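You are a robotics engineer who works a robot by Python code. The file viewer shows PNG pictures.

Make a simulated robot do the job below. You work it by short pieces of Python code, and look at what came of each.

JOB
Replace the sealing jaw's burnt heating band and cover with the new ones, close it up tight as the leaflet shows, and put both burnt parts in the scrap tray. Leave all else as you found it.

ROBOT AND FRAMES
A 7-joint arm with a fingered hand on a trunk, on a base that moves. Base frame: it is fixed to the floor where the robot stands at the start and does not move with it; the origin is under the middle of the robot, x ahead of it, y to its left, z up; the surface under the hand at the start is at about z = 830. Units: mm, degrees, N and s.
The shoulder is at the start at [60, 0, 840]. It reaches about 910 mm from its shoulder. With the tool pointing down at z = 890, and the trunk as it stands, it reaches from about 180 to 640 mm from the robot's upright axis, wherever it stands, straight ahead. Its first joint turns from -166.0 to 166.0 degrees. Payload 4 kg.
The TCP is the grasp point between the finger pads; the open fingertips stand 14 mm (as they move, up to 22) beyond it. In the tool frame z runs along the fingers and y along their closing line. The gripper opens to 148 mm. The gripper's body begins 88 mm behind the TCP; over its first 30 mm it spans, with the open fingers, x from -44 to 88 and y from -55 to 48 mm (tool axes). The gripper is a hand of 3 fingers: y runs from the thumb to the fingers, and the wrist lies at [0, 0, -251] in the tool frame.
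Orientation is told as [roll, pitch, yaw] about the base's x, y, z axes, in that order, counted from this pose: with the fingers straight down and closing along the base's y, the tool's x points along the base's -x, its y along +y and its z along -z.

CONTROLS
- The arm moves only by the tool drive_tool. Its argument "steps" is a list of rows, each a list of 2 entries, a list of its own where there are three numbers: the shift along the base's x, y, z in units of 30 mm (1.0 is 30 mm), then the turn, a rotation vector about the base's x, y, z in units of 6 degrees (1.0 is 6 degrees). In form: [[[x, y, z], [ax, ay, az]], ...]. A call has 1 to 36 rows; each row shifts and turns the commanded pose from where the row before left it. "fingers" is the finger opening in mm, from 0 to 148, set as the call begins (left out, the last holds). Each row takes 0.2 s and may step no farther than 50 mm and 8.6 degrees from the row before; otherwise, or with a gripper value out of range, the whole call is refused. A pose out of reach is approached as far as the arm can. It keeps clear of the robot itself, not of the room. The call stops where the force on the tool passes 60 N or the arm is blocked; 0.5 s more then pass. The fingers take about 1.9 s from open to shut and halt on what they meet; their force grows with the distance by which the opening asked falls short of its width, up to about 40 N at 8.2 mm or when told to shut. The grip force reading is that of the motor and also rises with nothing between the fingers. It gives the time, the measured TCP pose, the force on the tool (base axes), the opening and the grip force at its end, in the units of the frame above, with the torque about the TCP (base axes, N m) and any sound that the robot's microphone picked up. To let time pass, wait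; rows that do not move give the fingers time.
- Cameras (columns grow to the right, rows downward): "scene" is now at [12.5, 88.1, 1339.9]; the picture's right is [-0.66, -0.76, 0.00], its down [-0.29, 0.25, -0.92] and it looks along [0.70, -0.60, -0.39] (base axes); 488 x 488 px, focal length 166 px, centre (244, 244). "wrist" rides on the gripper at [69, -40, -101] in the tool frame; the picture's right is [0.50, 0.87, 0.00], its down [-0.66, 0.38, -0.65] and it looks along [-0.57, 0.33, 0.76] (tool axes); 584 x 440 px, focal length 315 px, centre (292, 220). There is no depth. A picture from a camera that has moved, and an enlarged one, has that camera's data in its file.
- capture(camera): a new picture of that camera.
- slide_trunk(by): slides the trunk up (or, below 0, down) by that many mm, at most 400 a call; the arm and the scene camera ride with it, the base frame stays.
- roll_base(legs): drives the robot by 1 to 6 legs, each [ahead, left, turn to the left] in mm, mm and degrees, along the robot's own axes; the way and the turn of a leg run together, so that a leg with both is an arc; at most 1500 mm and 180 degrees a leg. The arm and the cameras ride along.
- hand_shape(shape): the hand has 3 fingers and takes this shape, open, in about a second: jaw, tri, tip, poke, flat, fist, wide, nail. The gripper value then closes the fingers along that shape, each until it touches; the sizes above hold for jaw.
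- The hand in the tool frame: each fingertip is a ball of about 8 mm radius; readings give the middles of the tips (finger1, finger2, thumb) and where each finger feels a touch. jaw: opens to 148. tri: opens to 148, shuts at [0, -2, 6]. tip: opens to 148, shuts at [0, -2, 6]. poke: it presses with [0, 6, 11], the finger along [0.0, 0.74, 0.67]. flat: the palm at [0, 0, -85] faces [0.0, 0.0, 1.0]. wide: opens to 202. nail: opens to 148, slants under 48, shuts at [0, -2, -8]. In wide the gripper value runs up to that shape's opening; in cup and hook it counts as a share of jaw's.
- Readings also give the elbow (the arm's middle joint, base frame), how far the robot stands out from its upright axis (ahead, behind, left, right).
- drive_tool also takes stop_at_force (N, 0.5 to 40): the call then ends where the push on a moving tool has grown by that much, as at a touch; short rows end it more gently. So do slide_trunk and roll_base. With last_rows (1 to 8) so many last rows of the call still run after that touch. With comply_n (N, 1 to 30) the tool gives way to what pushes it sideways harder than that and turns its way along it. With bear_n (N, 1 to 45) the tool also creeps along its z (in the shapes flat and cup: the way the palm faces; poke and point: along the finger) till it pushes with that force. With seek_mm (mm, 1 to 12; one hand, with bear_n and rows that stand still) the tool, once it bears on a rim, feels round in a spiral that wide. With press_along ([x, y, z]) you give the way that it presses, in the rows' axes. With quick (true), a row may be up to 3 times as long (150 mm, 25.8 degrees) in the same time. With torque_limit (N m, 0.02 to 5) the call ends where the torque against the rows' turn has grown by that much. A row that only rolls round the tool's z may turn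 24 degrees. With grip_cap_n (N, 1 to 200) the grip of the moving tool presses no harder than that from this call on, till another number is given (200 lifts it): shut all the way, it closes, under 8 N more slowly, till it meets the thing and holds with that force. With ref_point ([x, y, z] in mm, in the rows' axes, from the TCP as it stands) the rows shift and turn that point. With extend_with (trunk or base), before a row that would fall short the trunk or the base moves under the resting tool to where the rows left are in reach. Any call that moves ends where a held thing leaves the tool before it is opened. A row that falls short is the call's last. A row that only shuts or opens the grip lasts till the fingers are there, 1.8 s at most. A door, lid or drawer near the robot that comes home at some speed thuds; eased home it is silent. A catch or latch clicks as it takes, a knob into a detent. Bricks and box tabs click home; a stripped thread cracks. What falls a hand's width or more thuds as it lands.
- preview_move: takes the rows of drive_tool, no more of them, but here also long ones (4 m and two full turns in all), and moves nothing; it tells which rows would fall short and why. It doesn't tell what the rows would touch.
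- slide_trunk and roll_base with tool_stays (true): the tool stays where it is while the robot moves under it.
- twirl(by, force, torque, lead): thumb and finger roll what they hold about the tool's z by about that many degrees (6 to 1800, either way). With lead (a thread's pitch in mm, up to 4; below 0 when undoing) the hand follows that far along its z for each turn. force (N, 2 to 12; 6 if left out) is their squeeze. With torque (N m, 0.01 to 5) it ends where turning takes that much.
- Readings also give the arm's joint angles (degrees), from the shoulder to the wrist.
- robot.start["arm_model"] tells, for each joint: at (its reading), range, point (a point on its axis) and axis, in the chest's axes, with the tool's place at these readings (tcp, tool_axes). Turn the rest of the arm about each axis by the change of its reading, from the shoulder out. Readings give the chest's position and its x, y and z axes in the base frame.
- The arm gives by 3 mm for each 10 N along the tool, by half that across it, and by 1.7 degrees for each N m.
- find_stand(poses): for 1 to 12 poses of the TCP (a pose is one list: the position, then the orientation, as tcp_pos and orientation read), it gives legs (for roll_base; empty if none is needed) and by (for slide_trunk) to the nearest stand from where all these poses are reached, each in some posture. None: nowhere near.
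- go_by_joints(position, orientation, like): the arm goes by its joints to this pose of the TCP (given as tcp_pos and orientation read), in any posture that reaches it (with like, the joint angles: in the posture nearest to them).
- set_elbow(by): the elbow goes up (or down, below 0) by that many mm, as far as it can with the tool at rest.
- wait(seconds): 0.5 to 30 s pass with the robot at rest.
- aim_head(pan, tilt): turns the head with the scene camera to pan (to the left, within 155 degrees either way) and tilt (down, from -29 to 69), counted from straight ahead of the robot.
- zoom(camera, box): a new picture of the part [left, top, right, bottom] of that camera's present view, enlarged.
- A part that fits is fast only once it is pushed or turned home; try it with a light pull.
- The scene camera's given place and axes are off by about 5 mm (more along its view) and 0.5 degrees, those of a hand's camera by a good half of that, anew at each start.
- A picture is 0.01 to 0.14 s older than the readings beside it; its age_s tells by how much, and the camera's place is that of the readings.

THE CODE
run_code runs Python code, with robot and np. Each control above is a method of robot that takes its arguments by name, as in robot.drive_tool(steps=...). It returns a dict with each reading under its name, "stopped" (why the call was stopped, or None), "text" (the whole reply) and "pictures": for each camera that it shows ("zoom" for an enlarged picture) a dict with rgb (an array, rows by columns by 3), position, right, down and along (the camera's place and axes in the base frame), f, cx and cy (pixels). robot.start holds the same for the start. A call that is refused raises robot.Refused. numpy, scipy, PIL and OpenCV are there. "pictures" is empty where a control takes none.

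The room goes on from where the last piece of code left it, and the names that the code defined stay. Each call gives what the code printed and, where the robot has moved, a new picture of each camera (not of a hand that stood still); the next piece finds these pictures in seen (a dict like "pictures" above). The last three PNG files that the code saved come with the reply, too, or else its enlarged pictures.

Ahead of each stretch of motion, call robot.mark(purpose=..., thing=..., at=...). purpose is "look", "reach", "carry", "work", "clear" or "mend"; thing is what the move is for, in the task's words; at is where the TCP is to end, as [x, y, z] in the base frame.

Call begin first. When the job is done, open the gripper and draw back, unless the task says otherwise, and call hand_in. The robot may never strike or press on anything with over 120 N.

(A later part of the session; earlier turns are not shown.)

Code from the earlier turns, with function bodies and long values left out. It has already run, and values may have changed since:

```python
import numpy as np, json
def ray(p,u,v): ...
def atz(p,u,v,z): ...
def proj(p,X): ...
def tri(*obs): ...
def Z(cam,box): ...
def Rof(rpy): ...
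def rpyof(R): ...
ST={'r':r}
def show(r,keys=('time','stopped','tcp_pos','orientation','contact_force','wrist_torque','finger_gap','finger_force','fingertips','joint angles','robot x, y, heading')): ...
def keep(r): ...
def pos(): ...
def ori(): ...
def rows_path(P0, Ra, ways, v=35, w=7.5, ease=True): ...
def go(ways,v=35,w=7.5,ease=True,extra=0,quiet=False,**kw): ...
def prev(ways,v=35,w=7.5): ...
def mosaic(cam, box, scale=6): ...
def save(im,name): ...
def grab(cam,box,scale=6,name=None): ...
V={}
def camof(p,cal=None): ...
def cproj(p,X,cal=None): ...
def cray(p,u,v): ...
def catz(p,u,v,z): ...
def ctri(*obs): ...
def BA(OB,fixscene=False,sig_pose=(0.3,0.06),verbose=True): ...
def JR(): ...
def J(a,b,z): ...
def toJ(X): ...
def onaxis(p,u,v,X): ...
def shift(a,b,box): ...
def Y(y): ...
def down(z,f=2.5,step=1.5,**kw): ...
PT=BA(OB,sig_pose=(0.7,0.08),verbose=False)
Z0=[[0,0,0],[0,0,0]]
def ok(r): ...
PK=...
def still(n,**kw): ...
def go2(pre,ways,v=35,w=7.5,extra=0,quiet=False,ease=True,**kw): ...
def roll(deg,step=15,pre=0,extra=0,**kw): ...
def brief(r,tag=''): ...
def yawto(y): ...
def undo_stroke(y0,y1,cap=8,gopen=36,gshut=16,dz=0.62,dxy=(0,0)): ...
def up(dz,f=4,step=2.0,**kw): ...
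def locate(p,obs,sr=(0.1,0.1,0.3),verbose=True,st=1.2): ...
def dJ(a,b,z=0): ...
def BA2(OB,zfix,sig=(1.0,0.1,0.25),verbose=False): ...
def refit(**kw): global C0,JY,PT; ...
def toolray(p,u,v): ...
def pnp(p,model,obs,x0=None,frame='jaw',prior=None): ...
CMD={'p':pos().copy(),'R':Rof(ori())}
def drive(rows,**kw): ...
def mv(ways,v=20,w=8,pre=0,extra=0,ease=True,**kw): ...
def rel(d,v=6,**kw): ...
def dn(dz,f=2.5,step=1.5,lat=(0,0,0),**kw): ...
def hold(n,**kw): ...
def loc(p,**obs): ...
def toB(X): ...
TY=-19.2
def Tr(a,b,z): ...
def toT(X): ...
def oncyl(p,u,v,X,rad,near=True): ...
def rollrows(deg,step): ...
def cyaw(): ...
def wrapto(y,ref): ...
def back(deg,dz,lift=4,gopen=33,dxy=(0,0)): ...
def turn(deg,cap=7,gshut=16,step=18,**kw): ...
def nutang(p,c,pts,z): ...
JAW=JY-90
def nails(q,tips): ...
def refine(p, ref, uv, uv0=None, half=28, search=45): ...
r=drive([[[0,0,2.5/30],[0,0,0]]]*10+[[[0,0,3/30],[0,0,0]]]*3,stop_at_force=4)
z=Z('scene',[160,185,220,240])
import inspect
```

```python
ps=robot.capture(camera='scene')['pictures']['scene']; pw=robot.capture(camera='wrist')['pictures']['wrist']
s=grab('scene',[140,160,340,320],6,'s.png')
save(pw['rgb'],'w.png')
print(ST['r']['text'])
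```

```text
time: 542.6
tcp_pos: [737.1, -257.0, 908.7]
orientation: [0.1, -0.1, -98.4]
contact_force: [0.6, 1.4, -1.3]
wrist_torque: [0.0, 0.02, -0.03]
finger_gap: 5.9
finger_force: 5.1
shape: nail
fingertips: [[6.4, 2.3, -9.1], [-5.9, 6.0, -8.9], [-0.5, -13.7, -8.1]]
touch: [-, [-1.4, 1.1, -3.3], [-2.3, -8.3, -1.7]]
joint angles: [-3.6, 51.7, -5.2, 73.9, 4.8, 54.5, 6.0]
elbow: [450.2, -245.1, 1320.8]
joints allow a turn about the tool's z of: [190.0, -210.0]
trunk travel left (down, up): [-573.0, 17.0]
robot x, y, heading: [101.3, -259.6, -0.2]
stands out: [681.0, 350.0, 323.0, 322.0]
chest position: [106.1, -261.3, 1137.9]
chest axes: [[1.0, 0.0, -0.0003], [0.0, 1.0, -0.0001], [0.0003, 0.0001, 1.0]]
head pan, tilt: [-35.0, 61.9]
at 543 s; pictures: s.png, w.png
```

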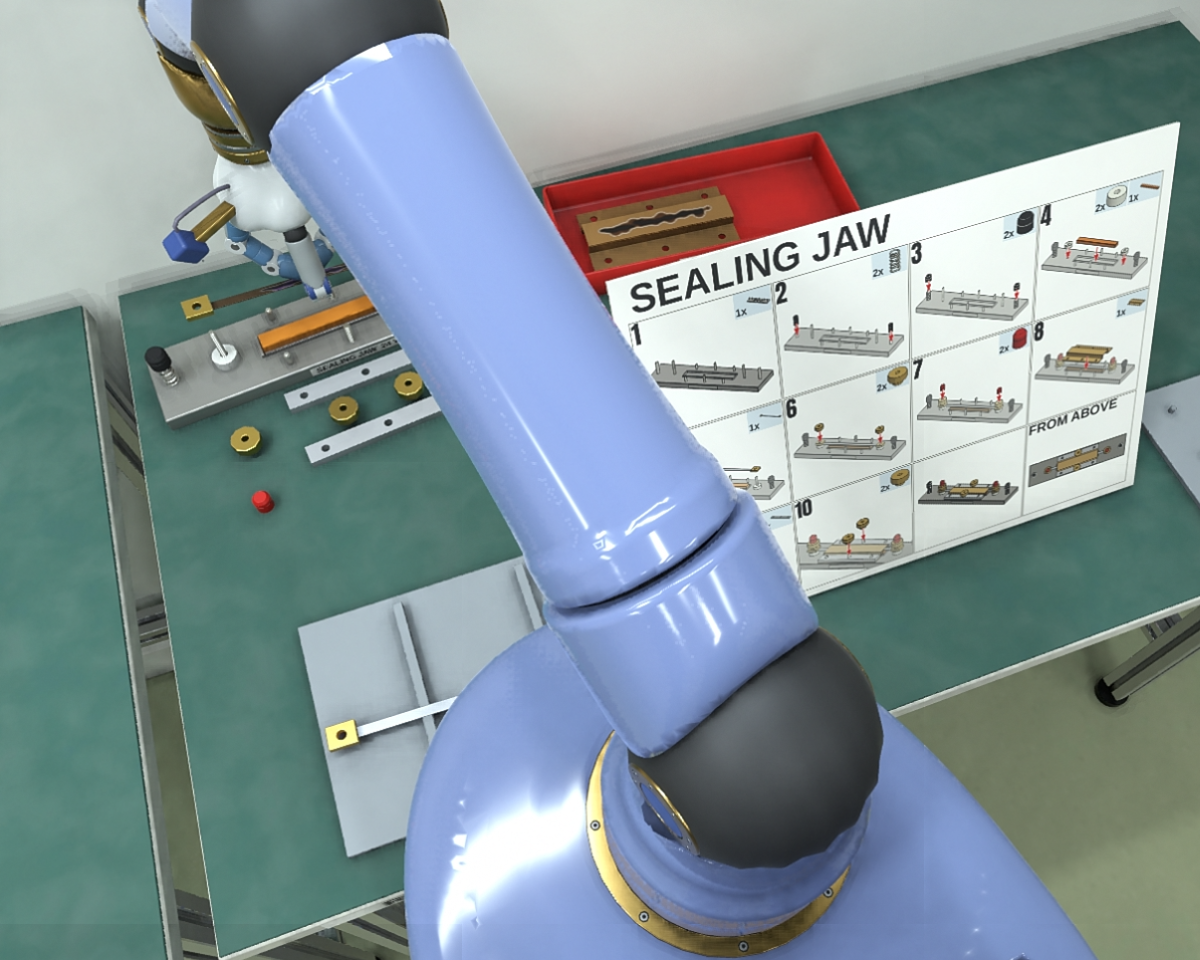

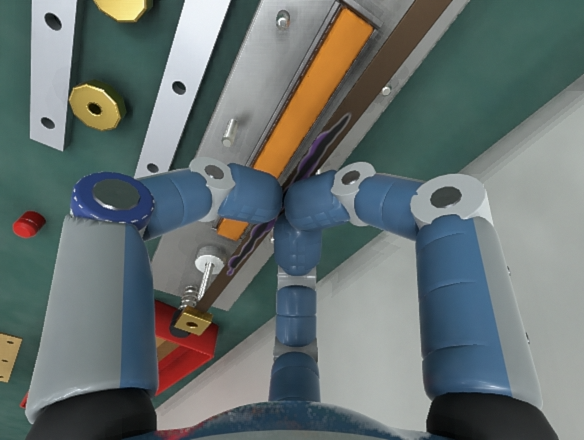

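```python
tgt=Tr(8,12,885)
robot.mark(purpose='carry',thing='burnt band',at=list(map(float,Tr(8,12,849))))
r=mv([(J(4,-40,920),Y(JAW-1)),(Tr(8,120,918),Y(TY-90+2)),(Tr(8,30,905),Y(TY-90)),(Tr(8,12,885),Y(TY-90))],v=16,grip_cap_n=5)
show(r)
V['bh']=grab('wrist',[0,0,584,440],2,'w.png')
s=grab('scene',[220,170,300,230],12,'s.png')
```

```text
547.8 [662.8, -585.6, 904.2] [0.1, 0.3, -109.0] F [-0.5, -0.6, -0.7] T 0.02 gap 0.0 4.3 stopped in row 24: the held thing left the tool; the commanded pose is now the measured one 
time: 547.8
tcp_pos: [662.8, -585.6, 904.2]
orientation: [0.1, 0.3, -109.0]
contact_force: [-0.5, -0.6, -0.7]
wrist_torque: [-0.03, -0.01, 0.02]
finger_gap: 0.0
finger_force: 4.3
fingertips: [[5.7, 3.2, -7.6], [-6.7, 4.5, -6.6], [0.2, -9.1, -8.1]]
joint angles: [29.4, 56.4, -7.0, 65.6, 7.1, 58.4, -18.0]
joints allow a turn about the tool's z of: [210.0, -180.0]
robot x, y, heading: [101.3, -259.5, -0.2]
stopped in row 24: the held thing left the tool; the commanded pose is now the measured one
at 548 s; pictures: scene, wrist, w.png, s.png
```

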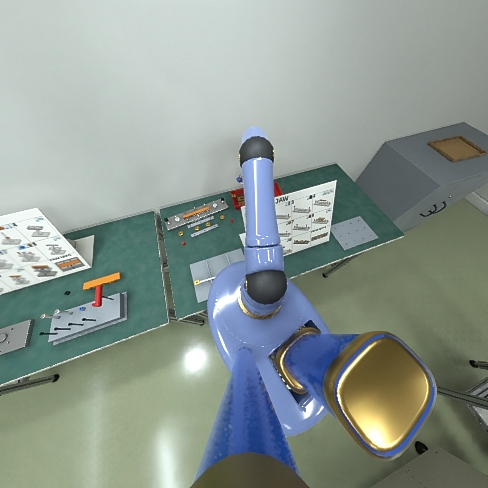

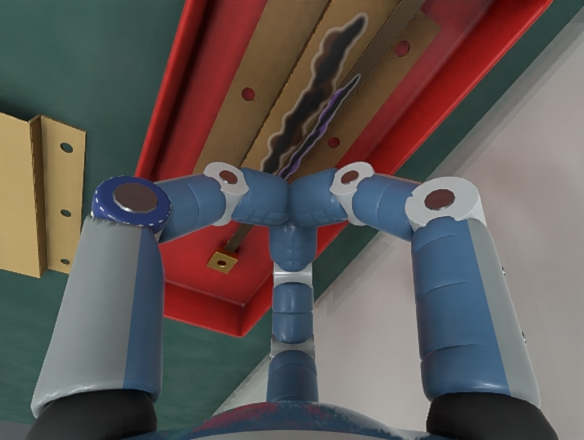

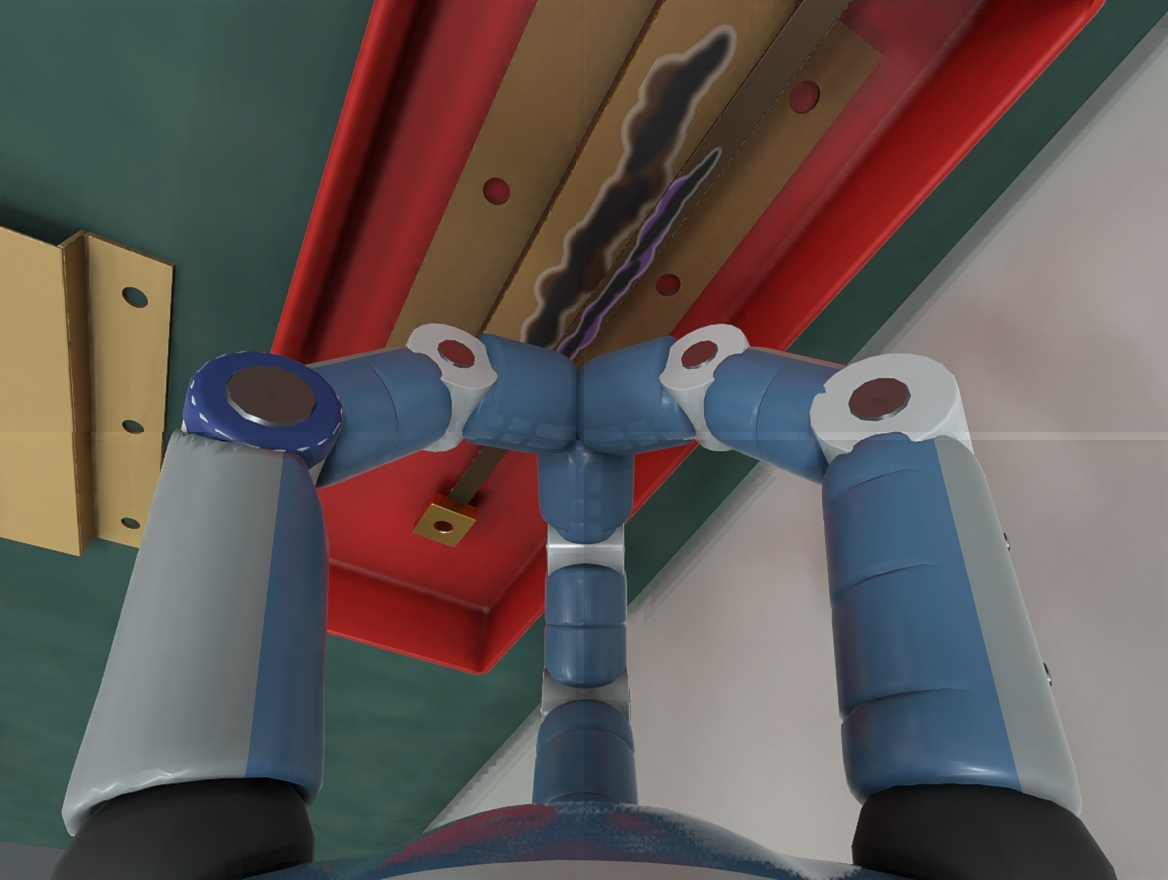

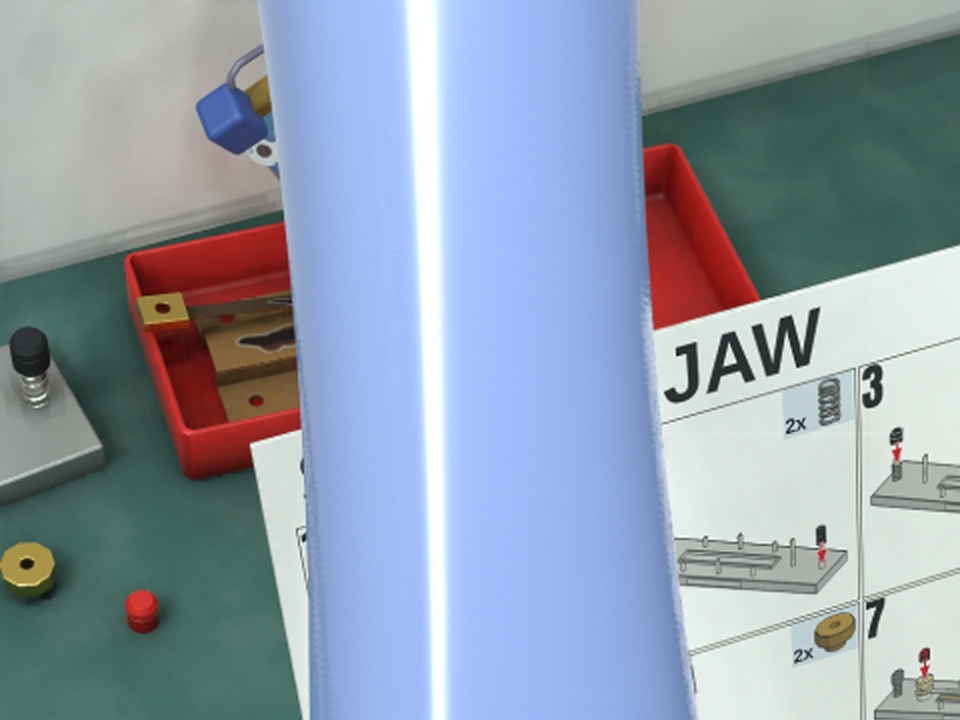

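```python
s=grab('scene',[225,185,249,211],36,'s.png');V['sbh']=s
q=V['bh']
for nm,uv,z in [('lugR hole',(444,526),838),('tray cornerBR',(483,672),863),('cover hole FL',(497,190),835),('hole BL',(805,97),835),('hole Bm',(668,284),835)]:
    print(nm,toT(catz(q,*uv,z)))
print(toT(pos()))
```

```text
lugR hole [ 12.6 -87.5 838. ]
tray cornerBR [  57.3 -141.4  863. ]
cover hole FL [-25.3  43.7 835. ]
hole BL [ 30.7 102.4 835. ]
hole Bm [ 30.5  44.2 835. ]
[  5.9  37.2 904.2]
at 548 s; pictures: s.png
```

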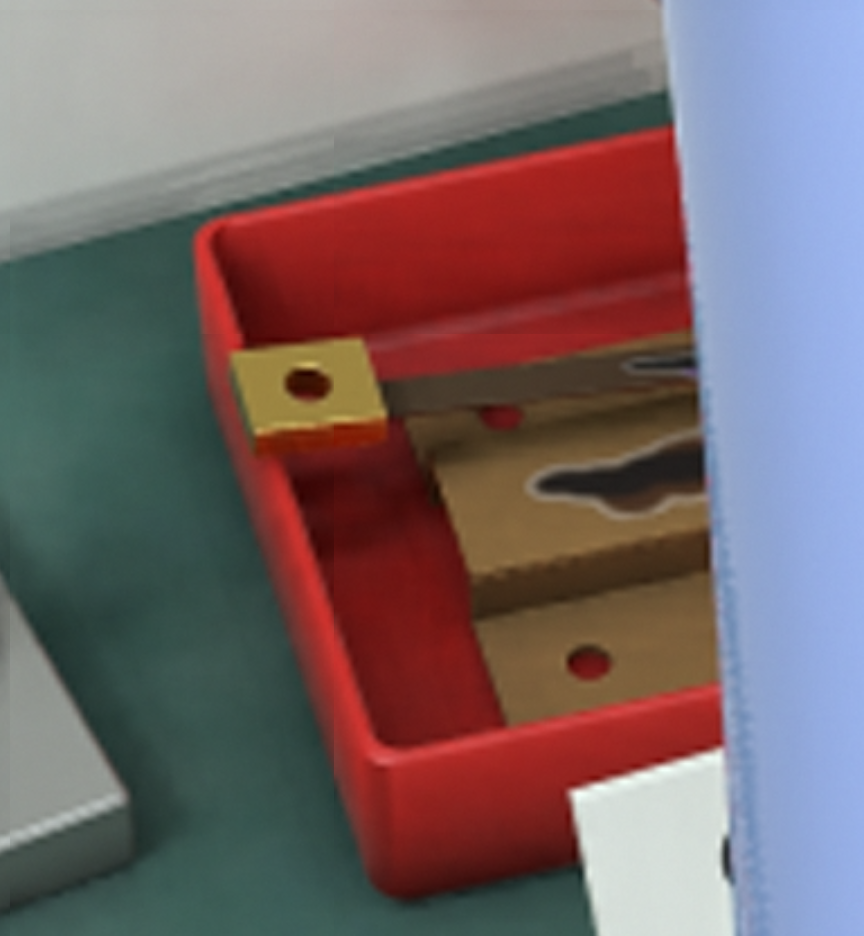

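```python
print('lugL',toT(catz(V['sbh'],308,383,867.5)), 'rim corner',toT(catz(V['sbh'],210,228,863)),toT(catz(V['sbh'],378,756,863)))
for uv,z in [((716,152),855),((568,350),846),((828,0),859),((800,0),859),((855,0),859)]:
    print(uv,toT(catz(V['bh'],*uv,z)))
```

```text
lugL [ 16.7 136.7 867.5] rim corner [ 58.5 143.2 863. ] [-57.3 144.1 863. ]
(716, 152) [ 13.4  84.2 855. ]
(568, 350) [ 12.8  15.3 846. ]
(828, 0) [ 13.6 118.1 859. ]
(800, 0) [  8.9 115.3 859. ]
(855, 0) [ 18.1 120.7 859. ]
at 548 s; pictures: none, as the robot has not moved
```

```python
robot.mark(purpose='mend',thing='burnt band',at=list(map(float,Tr(9.5,40,853))))
r=mv([(Tr(9.5,60,875),Y(TY-90)),(Tr(9.5,62,861),Y(TY-90))],v=16,grip_cap_n=5)
r=dn(12,f=1.5,step=1.5)
print(toT(pos()))
V['bi']=grab('wrist',[0,0,584,440],2,'w.png')
```

```text
549.7 [675.1, -562.3, 860.2] [0.1, 0.3, -109.0] F [0.3, -0.6, -0.6] T 0.01 gap 0.0 4.5  
time: 551.0
tcp_pos: [677.0, -562.2, 856.7]
orientation: [0.1, 0.3, -109.0]
contact_force: [-0.5, -0.1, 0.4]
wrist_torque: [0.02, -0.03, 0.0]
finger_gap: 0.0
finger_force: 5.1
fingertips: [[6.3, 1.8, -7.2], [-6.7, 2.8, -7.0], [-0.5, -7.3, -6.7]]
joint angles: [27.1, 60.7, -6.6, 65.9, 7.4, 53.8, -15.8]
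joints allow a turn about the tool's z of: [210.0, -180.0]
robot x, y, heading: [101.3, -259.6, -0.2]
stopped in row 4: the force on the tool changed by as much as was asked; the commanded pose now lies on the row's line, as far along as the tool got
[ 11.6  64.  856.7]
at 552 s; pictures: scene, wrist, w.png
```

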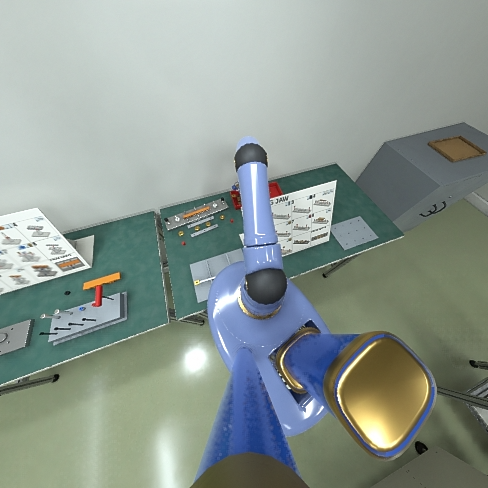

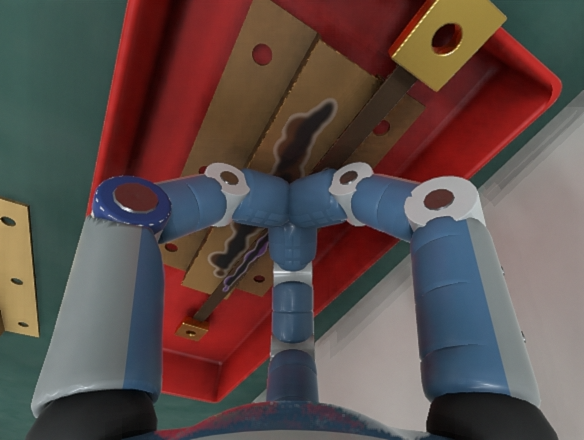

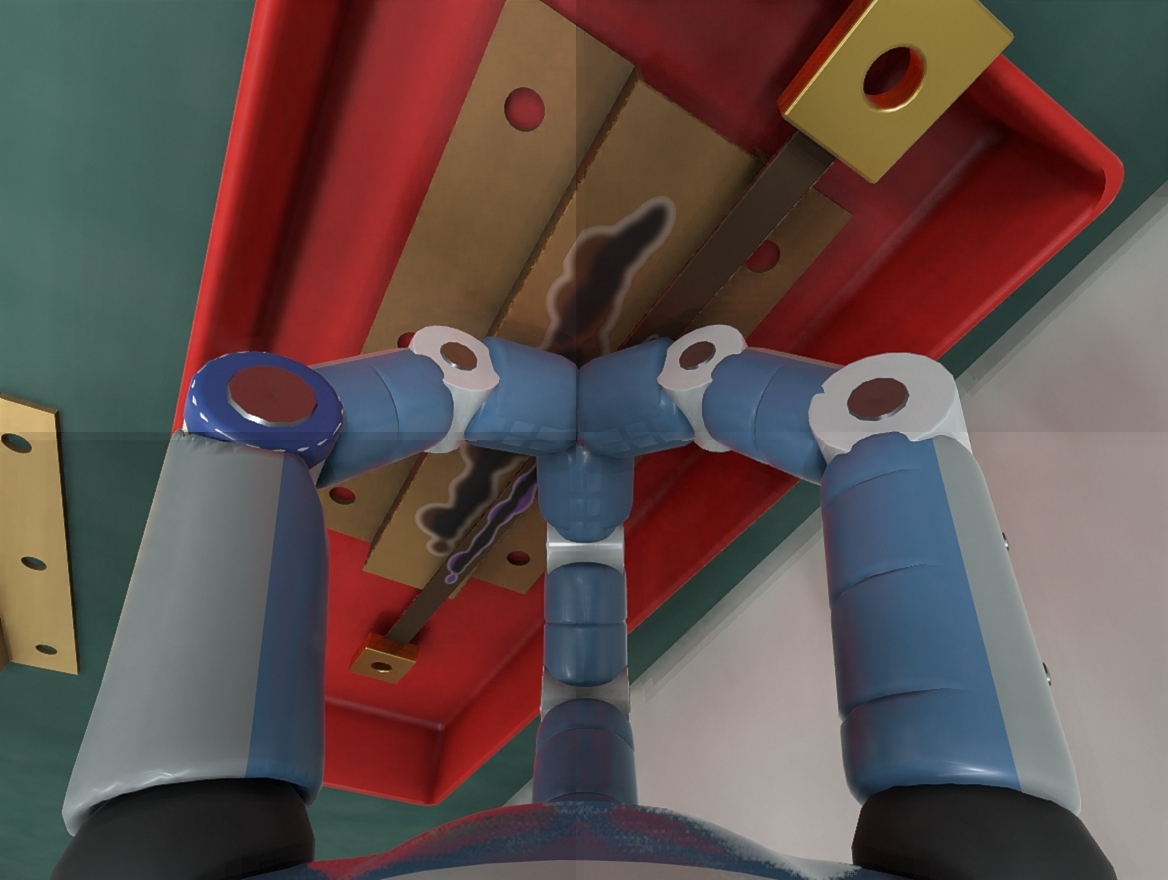

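```python
d=(Tr(0,-2,0)-Tr(0,0,0))
rows=[Z0]*3+[[list(d/30),[0,0,0]]]*8
r=drive(rows,bear_n=2);show(r)
print(toT(pos()))
V['bj']=grab('wrist',[0,0,584,440],2,'w.png')
```

```text
time: 556.3
tcp_pos: [668.8, -577.4, 853.1]
orientation: [0.1, 0.3, -109.0]
contact_force: [-0.3, 0.6, -0.9]
wrist_torque: [0.01, 0.01, 0.02]
finger_gap: 0.0
finger_force: 4.7
fingertips: [[6.3, 1.8, -7.2], [-6.7, 2.8, -7.0], [-0.5, -7.3, -6.7]]
joint angles: [28.8, 61.6, -6.5, 64.8, 7.4, 54.0, -17.3]
joints allow a turn about the tool's z of: [210.0, -180.0]
robot x, y, heading: [101.3, -259.6, -0.2]
[  8.9  46.9 853.1]
at 556 s; pictures: scene, wrist, w.png
```

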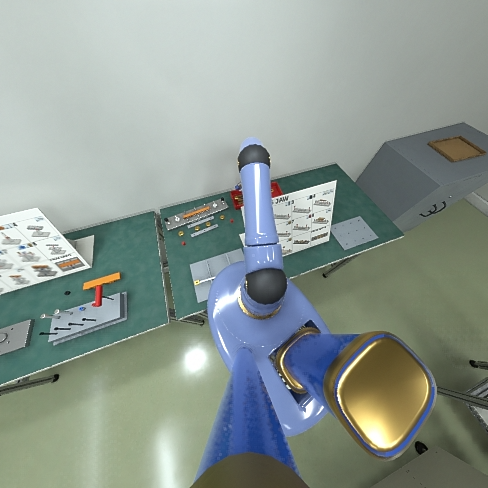

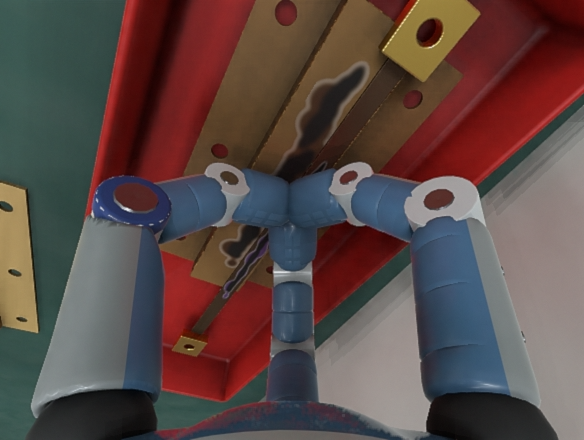

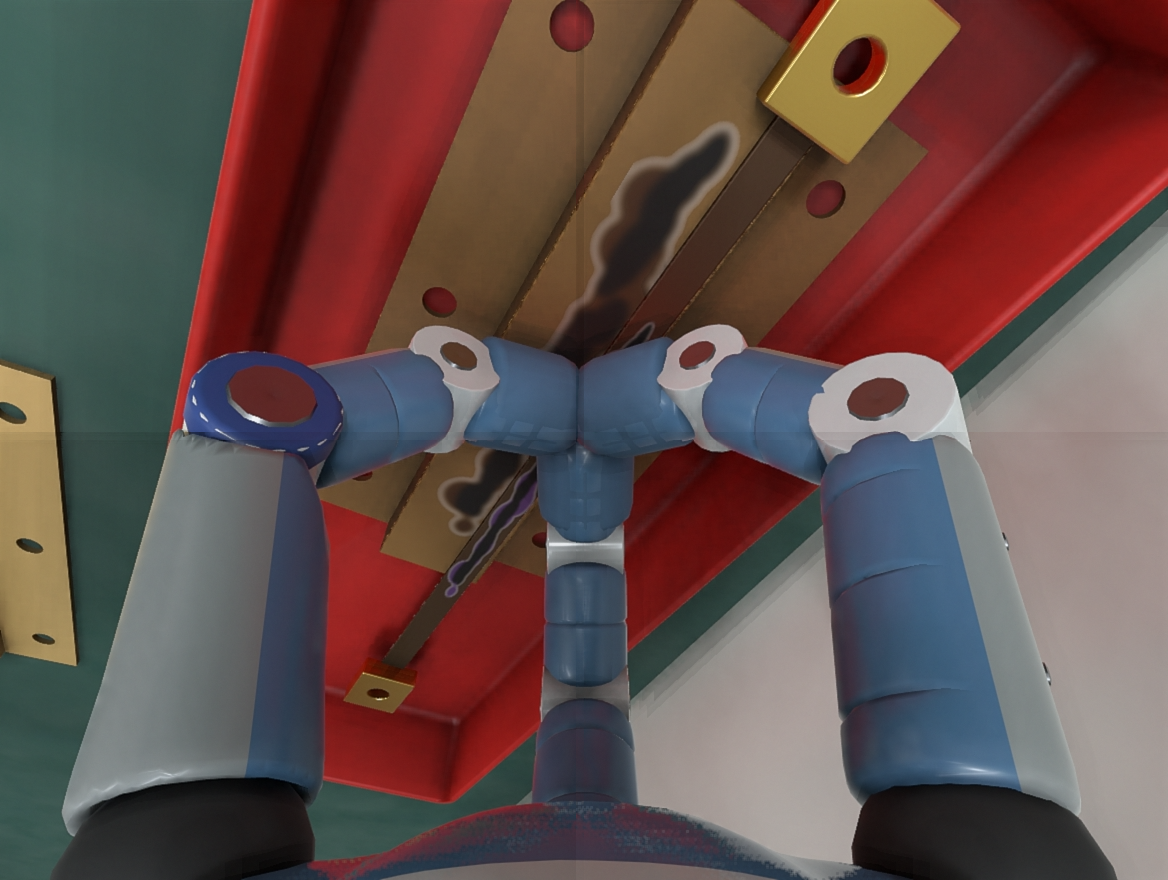

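```python
q=V['bj']
for z in (838,845,850,855,862):
    print(z,toT(catz(q,378,692,z)),toT(catz(q,860,64,z)), np.linalg.norm(catz(q,763,98,z)-catz(q,847,162,z)), np.linalg.norm(catz(q,344,699,z)-catz(q,393,712,z)))
s=grab('scene',[225,185,249,211],36,'s.png')
```

```text
838 [  15.8 -120.5  838. ] [ 18.6 121.5 838. ] 20.0089410754157 19.831709074528586
845 [  13.1 -106.5  845. ] [ 15.7 121.3 845. ] 18.83243976685103 18.665628791253482
850 [ 11.1 -96.5 850. ] [ 13.6 121.1 850. ] 17.992081689304857 17.832714303199804
855 [  9.1 -86.6 855. ] [ 11.5 120.9 855. ] 17.151723611758534 16.999799815146126
862 [  6.4 -72.6 862. ] [  8.5 120.6 862. ] 15.975222303194016 15.833719531870914
at 556 s; pictures: s.png
```

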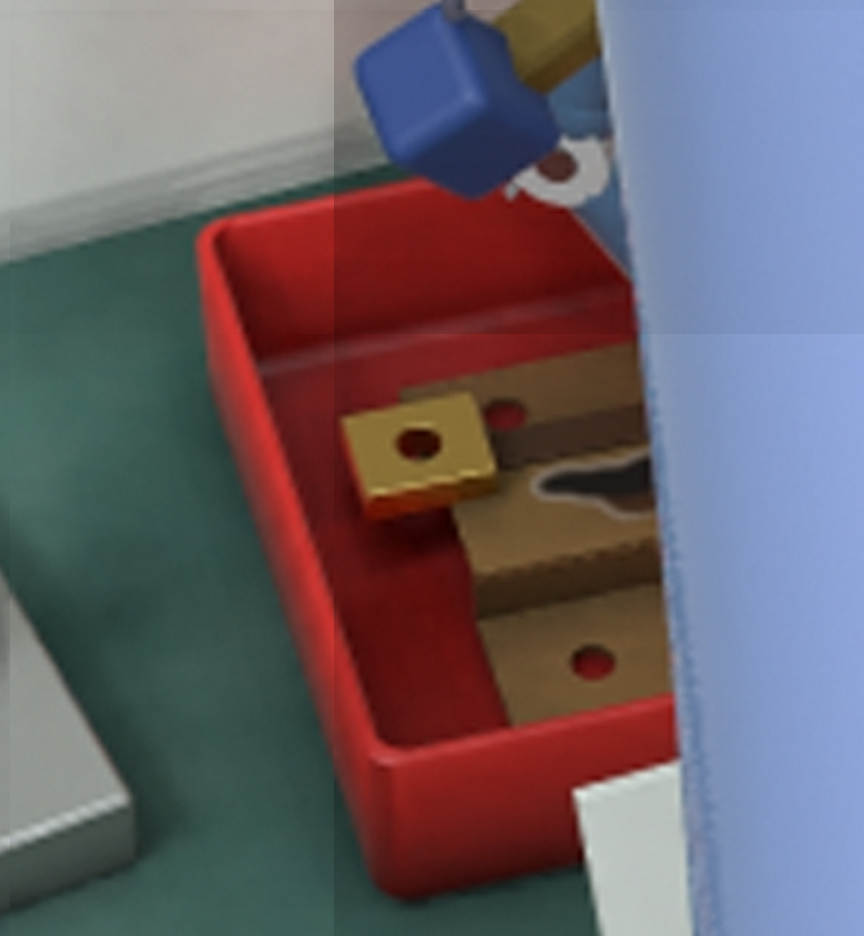

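```python
ps=robot.capture(camera='scene')['pictures']['scene']
s=grab('scene',[244,300,488,488],4,'s.png')
for uv in [(420,445),(400,465),(470,392),(380,486),(474,365),(356,180),(244,487),(100,487)]:
    print(uv,catz(ps,*uv,0))
print(ps['position'])
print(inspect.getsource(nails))
```

```text
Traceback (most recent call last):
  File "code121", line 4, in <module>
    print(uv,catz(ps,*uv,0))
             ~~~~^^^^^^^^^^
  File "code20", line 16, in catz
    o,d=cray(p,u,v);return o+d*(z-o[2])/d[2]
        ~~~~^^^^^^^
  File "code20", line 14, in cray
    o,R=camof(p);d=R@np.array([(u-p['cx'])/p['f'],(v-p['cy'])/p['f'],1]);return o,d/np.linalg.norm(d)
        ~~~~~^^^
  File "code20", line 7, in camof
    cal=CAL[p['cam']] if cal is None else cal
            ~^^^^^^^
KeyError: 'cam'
at 556 s; pictures: s.png
```

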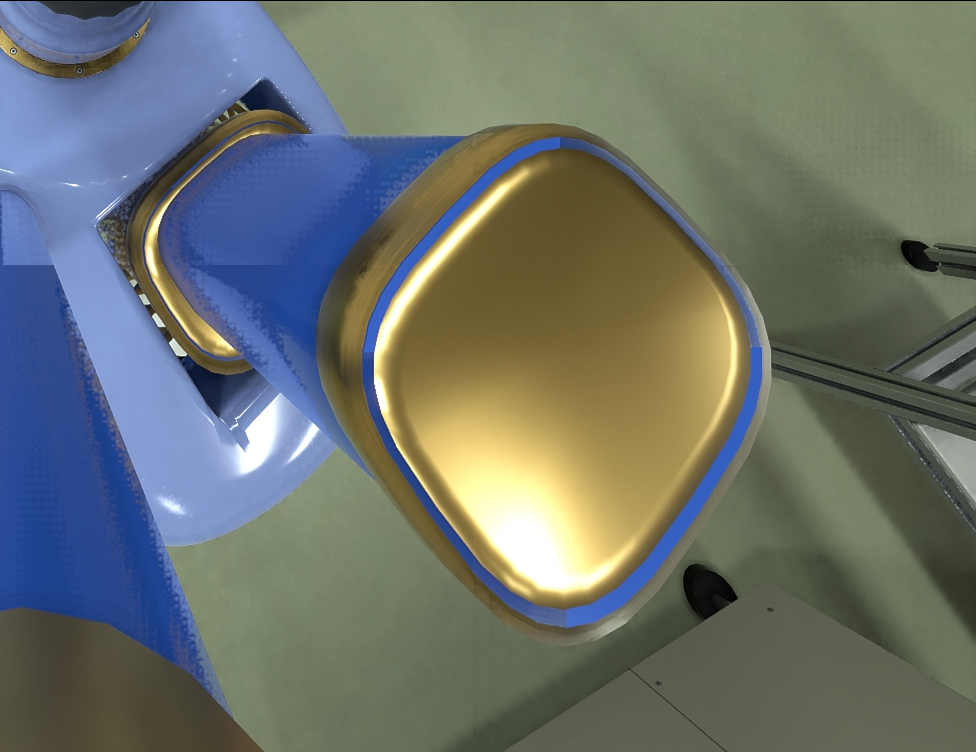

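```python
ps['cam']='scene'
for uv,z in [((420,445),0),((436,446),0),((436,446),700),((380,486),0),((380,486),700),((474,365),0),((310,487),0),((244,487),0),((100,487),0)]:
    print(uv,catz(ps,*uv,z))
print(ps['position'])
for k in V:
    p=V[k]
    if p.get('cam')=='wrist': print(k,p['tcp'],p['ori'],p['tips'][2],end=' | ')
```

```text
(420, 445) [-1093.   -721.4     0. ]
(436, 446) [-1154.9  -802.9     0. ]
(436, 446) [-599.7 -513.6  700. ]
(380, 486) [-1047.1  -354.2     0. ]
(380, 486) [-539.7 -263.6  700. ]
(474, 365) [-1101.2 -1483.7     0. ]
(310, 487) [-808.1   -2.2    0. ]
(244, 487) [-580.2  326.9    0. ]
(100, 487) [ -81.9 1046.5    0. ]
[  99.6 -148.7 1579.6]
a [ 701.7 -266.   983.6] [  0.   -0.1 -98.1] [  0.5 -43.2   6.7] | b [ 701.4 -263.9  905.4] [  0.    0.  -98.5] [ -0.6 -30.5   6. ] | c [ 702.4 -263.1  873.9] [  0.    0.  -98.5] [  0.1 -28.3   6.2] | d [ 703.9 -262.2  875.3] [ 0.4 -0.3 81.7] [  0.  -26.6   5.2] | d2 [ 703.9 -262.2  875.3] [ 0.4 -0.3 81.7] [  0.  -26.6   5.2] | e [ 705.6 -261.9  876.1] [  0.6  -0.2 102.3] [  0.1 -22.8   6. ] | e2 [ 705.6 -261.9  876.1] [  0.6  -0.2 102.3] [  0.1 -22.8   6. ] | f [ 703.2 -263.4  881.3] [ 0.4  0.2 92.6] [ -0.6 -18.    5.8] | g [ 703.3 -263.3  897. ] [ 0.4  0.2 92.6] [ -0.2 -14.1   4.5] | h [ 700.5 -259.7  897.4] [ 0.5  0.  88.4] [ 0.1 -6.9  7. ] | i [ 720.7 -307.5  875.3] [ 0.1  0.1 60.1] [  0.  -29.4   5.8] | j [ 722.  -304.5  873.9] [ 0.1  0.  60.1] [  0.2 -18.    4.4] | k [ 632.8 -283.6  846.2] [ -0.3   0.  -50.3] [  0.2 -18.    4.4] | l [ 760.8 -269.6  892.6] [   0.    -0.1 -167.9] [  0.4 -28.5   6.7] | m [ 746.2 -160.2  878.6] [  0.3   0.2 132.4] [ -0.8 -18.5   5. ] | n [ 746.8 -160.1  879.2] [0.  0.1 0.6] [ -0.8 -18.5   5. ] | o [ 641.5 -223.5  846.8] [  0.    0.1 -70.2] [  0.4 -17.7   4.5] | p [ 704.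  -263.8  895.3] [-0.1  0.3 81.6] [  0.6 -29.2  -7.4] | q [ 656.6 -257.4  891.7] [ -0.2  -0.1 -98.7] [   0.2 -101.4   -6.9] | r [ 659.2 -255.   852.4] [ -0.2   0.4 -98.8] [   0.2 -101.4   -6.9] | s [ 661.  -256.3  853.5] [  0.1   0.2 -98.6] [  0.1 -85.2   1.1] | t [ 658.2 -255.4  879.2] [ -0.2   0.2 -98.7] [  0.1 -85.2   1.1] | u [ 564.  -241.3  839.5] [ -0.2   0.1 -98.2] [  0.1 -85.2   1.1] | v [ 565.7 -241.9  870.3] [  0.3   0.1 -98.7] [  -0.3 -101.1   -6.3] | w [ 713.5 -264.7  866.2] [ -0.2  -0.3 -98.1] [  -0.3 -101.1   -6.3] | x [ 714.9 -265.2  852.6] [  0.2   0.2 -98.6] [  0.2 -85.2   2.5] | y [ 713.3 -266.8  881.6] [  0.1   0.1 -98.5] [  0.2 -85.2   2.5] | z [ 626.  -251.3  870.3] [  0.2   0.2 -98. ] [   0.8 -100.    -5.6] | aa [ 741.3 -254.4  888. ] [  0.2   0.3 -98. ] [  0.2 -37.2   6.4] | ab [ 744.4 -258.1  875.5] [   0.    -0.1 -100.3] [  0.  -34.2   6. ] | ac [ 743.9 -254.3  863.9] [   0.    -0.1 -100.3] [  0.  -34.2   6. ] | ad [ 742.8 -255.8  862.8] [  -0.1   -0.1 -100.4] [ -0.1 -29.    6. ] | ae [ 742.9 -255.1  892.1] [  -0.1   -0.3 -100.4] [  0.7 -24.    5.1] | af [ 742.3 -255.9  881. ] [  -0.2   -0.3 -100.3] [  0.7 -24.    5.1] | ag [ 740.6 -255.2  880.2] [  -0.1   -0.3 -100.3] [  0.5 -21.8   4.1] | ah [ 731.3 -261.4  923.3] [  0.1   0.1 -98.4] [  0.2 -35.8   6.2] | ai [ 741.4 -258.1  870.5] [ -0.2   0.  -99.4] [  0.3 -32.   -7.9] | aj [ 741.3 -257.4  848. ] [ -0.2   0.  -99.4] [  0.3 -32.   -7.9] | ak [ 741.2 -257.3  846.4] [ -0.3   0.  -99.2] [  0.  -27.8  -8.7] | al [ 740.8 -258.6  858.1] [ -0.1   0.1 -99.4] [ -0.3 -27.8  -8.1] | am [ 672.8 -571.5  883.7] [   0.1    0.1 -110.2] [ -0.3 -27.8  -8.1] | an [ 672.6 -554.6  929.4] [   0.4   -0.1 -107.5] [ -0.1 -30.5  -7.8] | ao [ 715.9 -373.9  919.5] [  0.3   0.2 -98.4] [  0.3 -25.    5.6] | ap [ 716.8 -376.2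  890.4] [  0.4   0.2 -98.3] [  1.4 -13.    5.1] | aq [ 601.  -123.9  844.6] [   0.2   -0.1 -122.8] [  0.4 -12.1   4.8] | ar [ 716.7 -375.8  913.4] [  0.4   0.2 -98.2] [  1.1 -14.3   4.7] | as [ 581.5 -402.6  845.4] [  0.4   0.2 -98.2] [  0.  -13.2   5.5] | at [ 581.6 -401.5  876.7] [   0.4    0.2 -101. ] [ -0.1 -22.8   6.5] | au [ 716.9 -374.6  907. ] [   0.1   -0.2 -175.1] [  0.  -23.6   5.5] | au2 [ 716.9 -374.6  907. ] [   0.1   -0.2 -175.1] [  0.  -23.6   5.5] | n2 [ 747.5 -162.   914. ] [0.  0.  0.2] [  0.1 -16.9   5.3] | av [ 746.5 -159.6  914.3] [  0.3   0.  -97.8] [  0.1 -22.    6. ] | aw [ 746.4 -161.8  904.9] [  0.3   0.2 132.3] [  0.5 -23.8   6.3] | ax [ 724.9 -247.9  919.5] [  0.1  -0.1 -97.8] [ -0.4 -25.6   6.1] | ay [ 735.  -255.   864.5] [  0.1  -0.1 -98.4] [  0.1 -14.5  -8.1] | az [ 738.4 -256.1  858.8] [  0.1  -0.1 -98.4] [  0.1 -14.5  -8.1] | ba [ 738.2 -256.9  855.3] [  0.1  -0.1 -98.4] [  0.1 -14.5  -8.1] | bb [ 738.3 -256.9  855.1] [  0.1  -0.1 -98.4] [  0.1 -14.5  -8.1] | bc [ 738.7 -257.2  855.3] [  0.1  -0.1 -98.4] [  0.1 -14.5  -8.1] | bd [ 736.9 -257.2  855.5] [  0.2  -0.1 -98.4] [ -0.4 -14.   -9.3] | be [ 736.4 -257.3  862. ] [  0.1  -0.1 -98.4] [ -0.5 -13.7  -8.1] | bf [ 737.7 -256.6  873.6] [  0.1  -0.1 -98.4] [ -0.5 -13.7  -8.1] | bg [ 737.1 -257.   908.7] [  0.1  -0.1 -98.4] [ -0.5 -13.7  -8.1] | bh [ 662.8 -585.6  904.2] [   0.1    0.3 -109. ] [ 0.2 -9.1 -8.1] | bi [ 677.  -562.2  856.7] [   0.1    0.3 -109. ] [-0.5 -7.3 -6.7] | bj [ 668.8 -577.4  853.1] [   0.1    0.3 -109. ] [-0.5 -7.3 -6.7] |
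at 556 s; pictures: none, as the robot has not moved
```

```python
BY=-107.45
robot.mark(purpose='clear',thing='burnt band',at=list(map(float,Tr(9,60,920))))
r=ok(mv([(Tr(9,50,900),None),(Tr(5,110,945),None)],v=25))
robot.mark(purpose='reach',thing='new band',at=[348.5,-191.0,856.0])
r=ok(mv([([660,-380,960],Y(-108.5)),([560,-240,955],Y(BY)),([480,-191,940],Y(BY))],v=40))
r=keep(robot.hand_shape(shape='tip'));brief(r)
r=keep(robot.roll_base(legs=[[-130,0,0]]));show(r)
CMD['p']=pos().copy();CMD['R']=Rof(ori())
V['bk']=grab('wrist',[0,0,584,440],2,'w.png')
```

```text
558.0 [686.3, -516.3, 944.5] [0.1, 0.2, -109.0] F [0.0, 0.6, 0.7] T 0.02 gap 0.0 4.7  
 561.0 [479.6, -192.2, 940.7] [0.1, -0.2, -107.5] F [-1.1, 0.4, -0.8] T 0.0 gap 0.0 5.0  
 561.9 [479.9, -192.5, 940.7] [-0.2, -0.2, -107.5] F [0.3, 0.6, -0.6] T -0.01 gap 139.0 0.0  
time: 563.6
tcp_pos: [349.0, -191.3, 938.4]
orientation: [-0.2, -0.2, -107.5]
contact_force: [-0.3, -1.5, 0.5]
wrist_torque: [-0.01, -0.05, 0.0]
finger_gap: 147.7
finger_force: 0.1
fingertips: [[70.4, 40.2, 6.0], [-71.0, 41.2, 6.3], [-0.5, -82.7, 6.9]]
joint angles: [-16.4, 16.0, -4.3, 133.6, 2.2, 30.7, 27.9]
robot x, y, heading: [-27.6, -261.2, 0.1]
at 564 s; pictures: scene, wrist, w.png
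```

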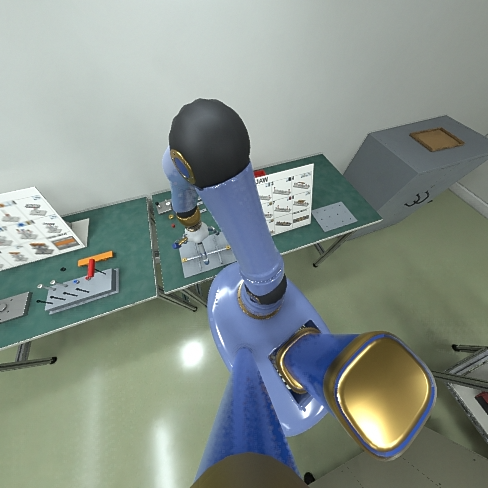

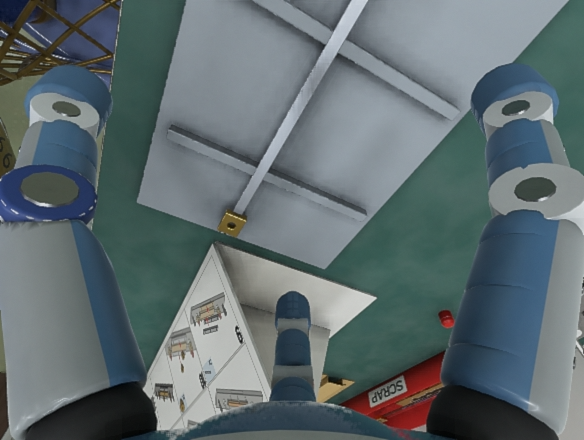

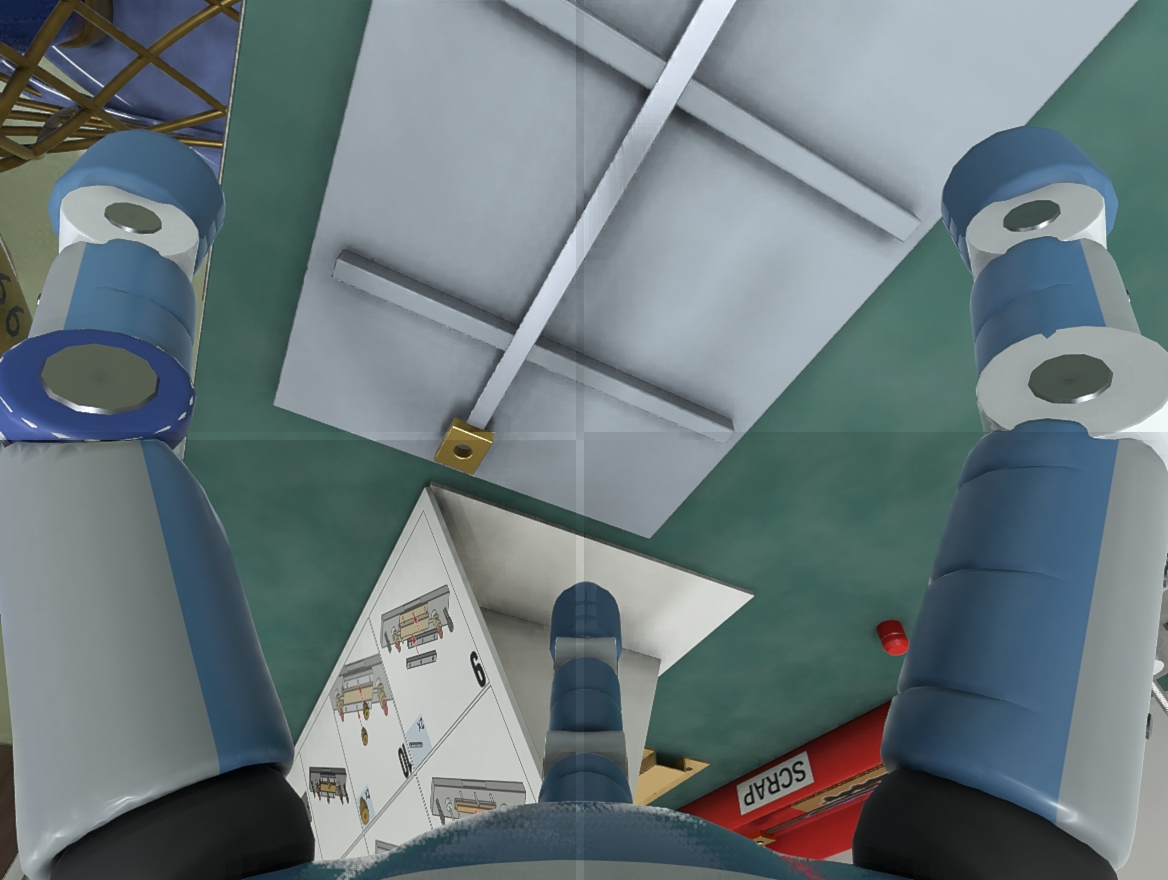

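```python
V['sbk']=grab('scene',[178,232,238,282],18,'s.png')
V['bk2']=grab('wrist',[200,140,300,245],10,'w.png')
```

```text
at 564 s; pictures: s.png, w.png
```

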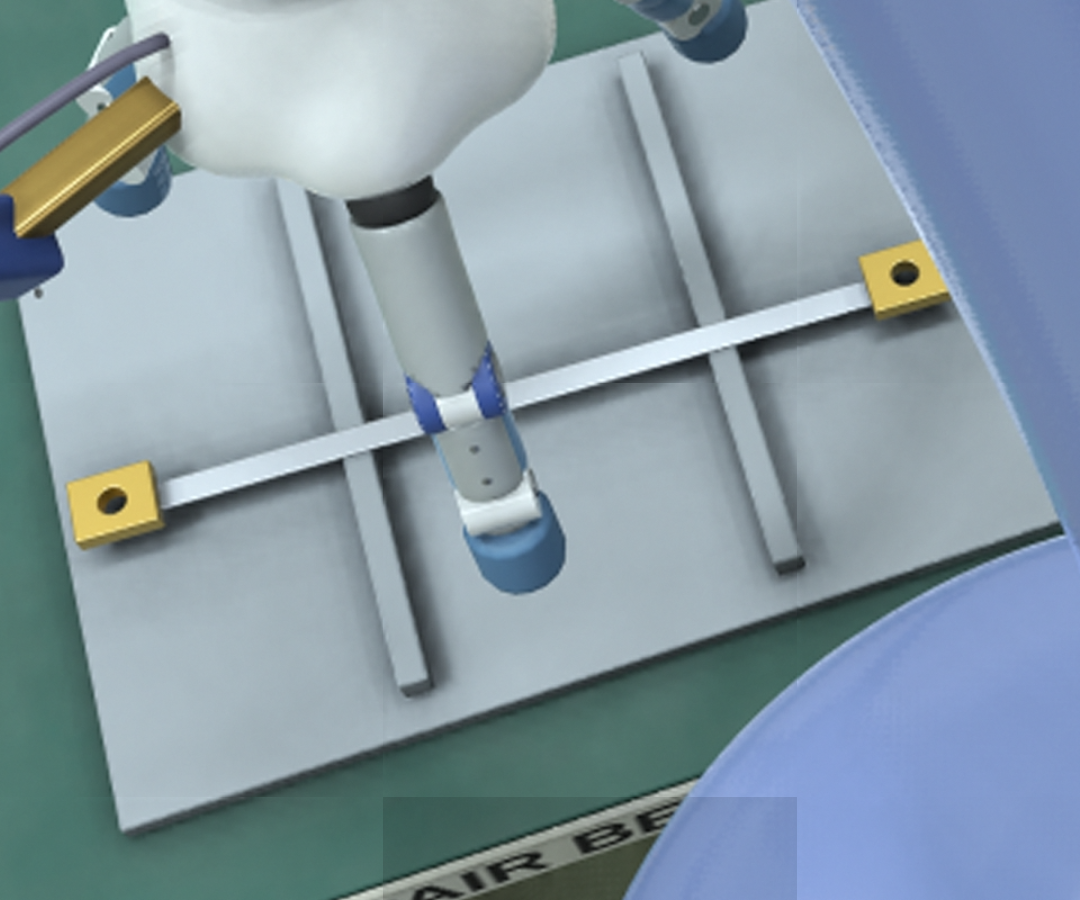

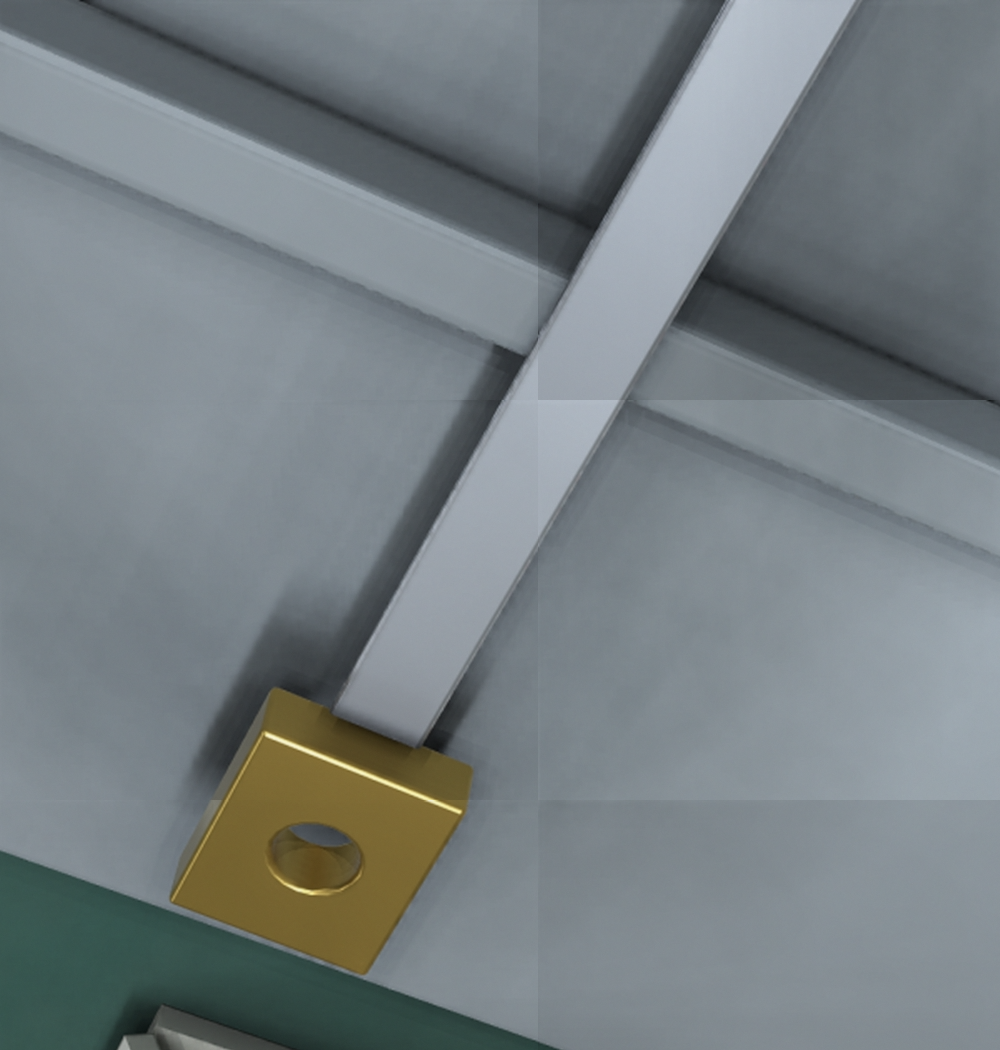

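```python
w=V['bk'];w2=V['bk2'];s=V['sbk']
print('eyeR',ctri((w2,314,858),(s,905,273)))
print('bar R near end top',ctri((w,335,262),(s,779,562)), ctri((w,332,276),(s,802,555)))
print('bar R far end top',ctri((w,734,429),(s,620,58)))
print('plate FR..',catz(w,275,404,836),catz(w,650,538,836),catz(s,123,830,836))
for z in (844,846,848,850,852,854):
    a=catz(s,112,500,z);b=catz(s,905,273,z);c=catz(w2,314,858,z)
    print(z,a,b,np.linalg.norm(a-b),c,'lug w',np.linalg.norm(catz(w2,264,734,z)-catz(w2,462,812,z)),'lug l',np.linalg.norm(catz(w2,264,734,z)-catz(w2,171,901,z)))
# heights from vertical edges
def vheight(p,top,bot,ztop):
    X=catz(p,*top,ztop);o,d=cray(p,*bot)
    t=((X-o)[:2]@d[:2])/(d[:2]@d[:2]);return (o+t*d)
print('lug corner bottom',vheight(w2,(264,734),(274,688),850),vheight(w2,(462,812),(472,765),850))
print('bar bottom',vheight(w2,(565,280),(590,228),845))
```

```text
eyeR (array([ 318.2, -295.1,  850.5]), [0.08, 0.08])
bar R near end top (array([ 267.8, -223.7,  844.4]), [0.21, 0.21]) (array([ 266.3, -229.8,  843.6]), [0.16, 0.16])
bar R far end top (array([ 427.9, -266.1,  841.3]), [0.66, 0.66])
plate FR.. [ 238.2 -299.6  836. ] [ 415.  -346.9  836. ] [303.8 -49.2 836. ]
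844 [384.3 -86.6 844. ] [ 321.3 -296.3  844. ] 219.0112798699393 [ 317.9 -301.3  844. ] lug w 17.70834080353923 lug l 21.742135966685638
846 [383.2 -86.8 846. ] [ 320.3 -295.9  846. ] 218.41694180897736 [ 318.  -299.5  846. ] lug w 17.53030228120004 lug l 21.523541926569127
848 [382.  -86.9 848. ] [ 319.4 -295.5  848. ] 217.82260374801533 [ 318.1 -297.6  848. ] lug w 17.352263758860907 lug l 21.304947886452602
850 [380.9 -87.1 850. ] [ 318.4 -295.1  850. ] 217.22826568705327 [ 318.3 -295.7  850. ] lug w 17.174225236521703 lug l 21.086353846336035
852 [379.8 -87.3 852. ] [ 317.4 -294.7  852. ] 216.6339276260913 [ 318.4 -293.8  852. ] lug w 16.996186714182567 lug l 20.867759806219524
854 [378.6 -87.4 854. ] [ 316.5 -294.3  854. ] 216.0395895651293 [ 318.5 -291.9  854. ] lug w 16.81814819184338 lug l 20.64916576610296
lug corner bottom [ 313.  -283.1  844.2] [ 329.7 -287.8  844.1]
bar bottom [ 331.7 -239.   837.3]
at 564 s; pictures: none, as the robot has not moved
```

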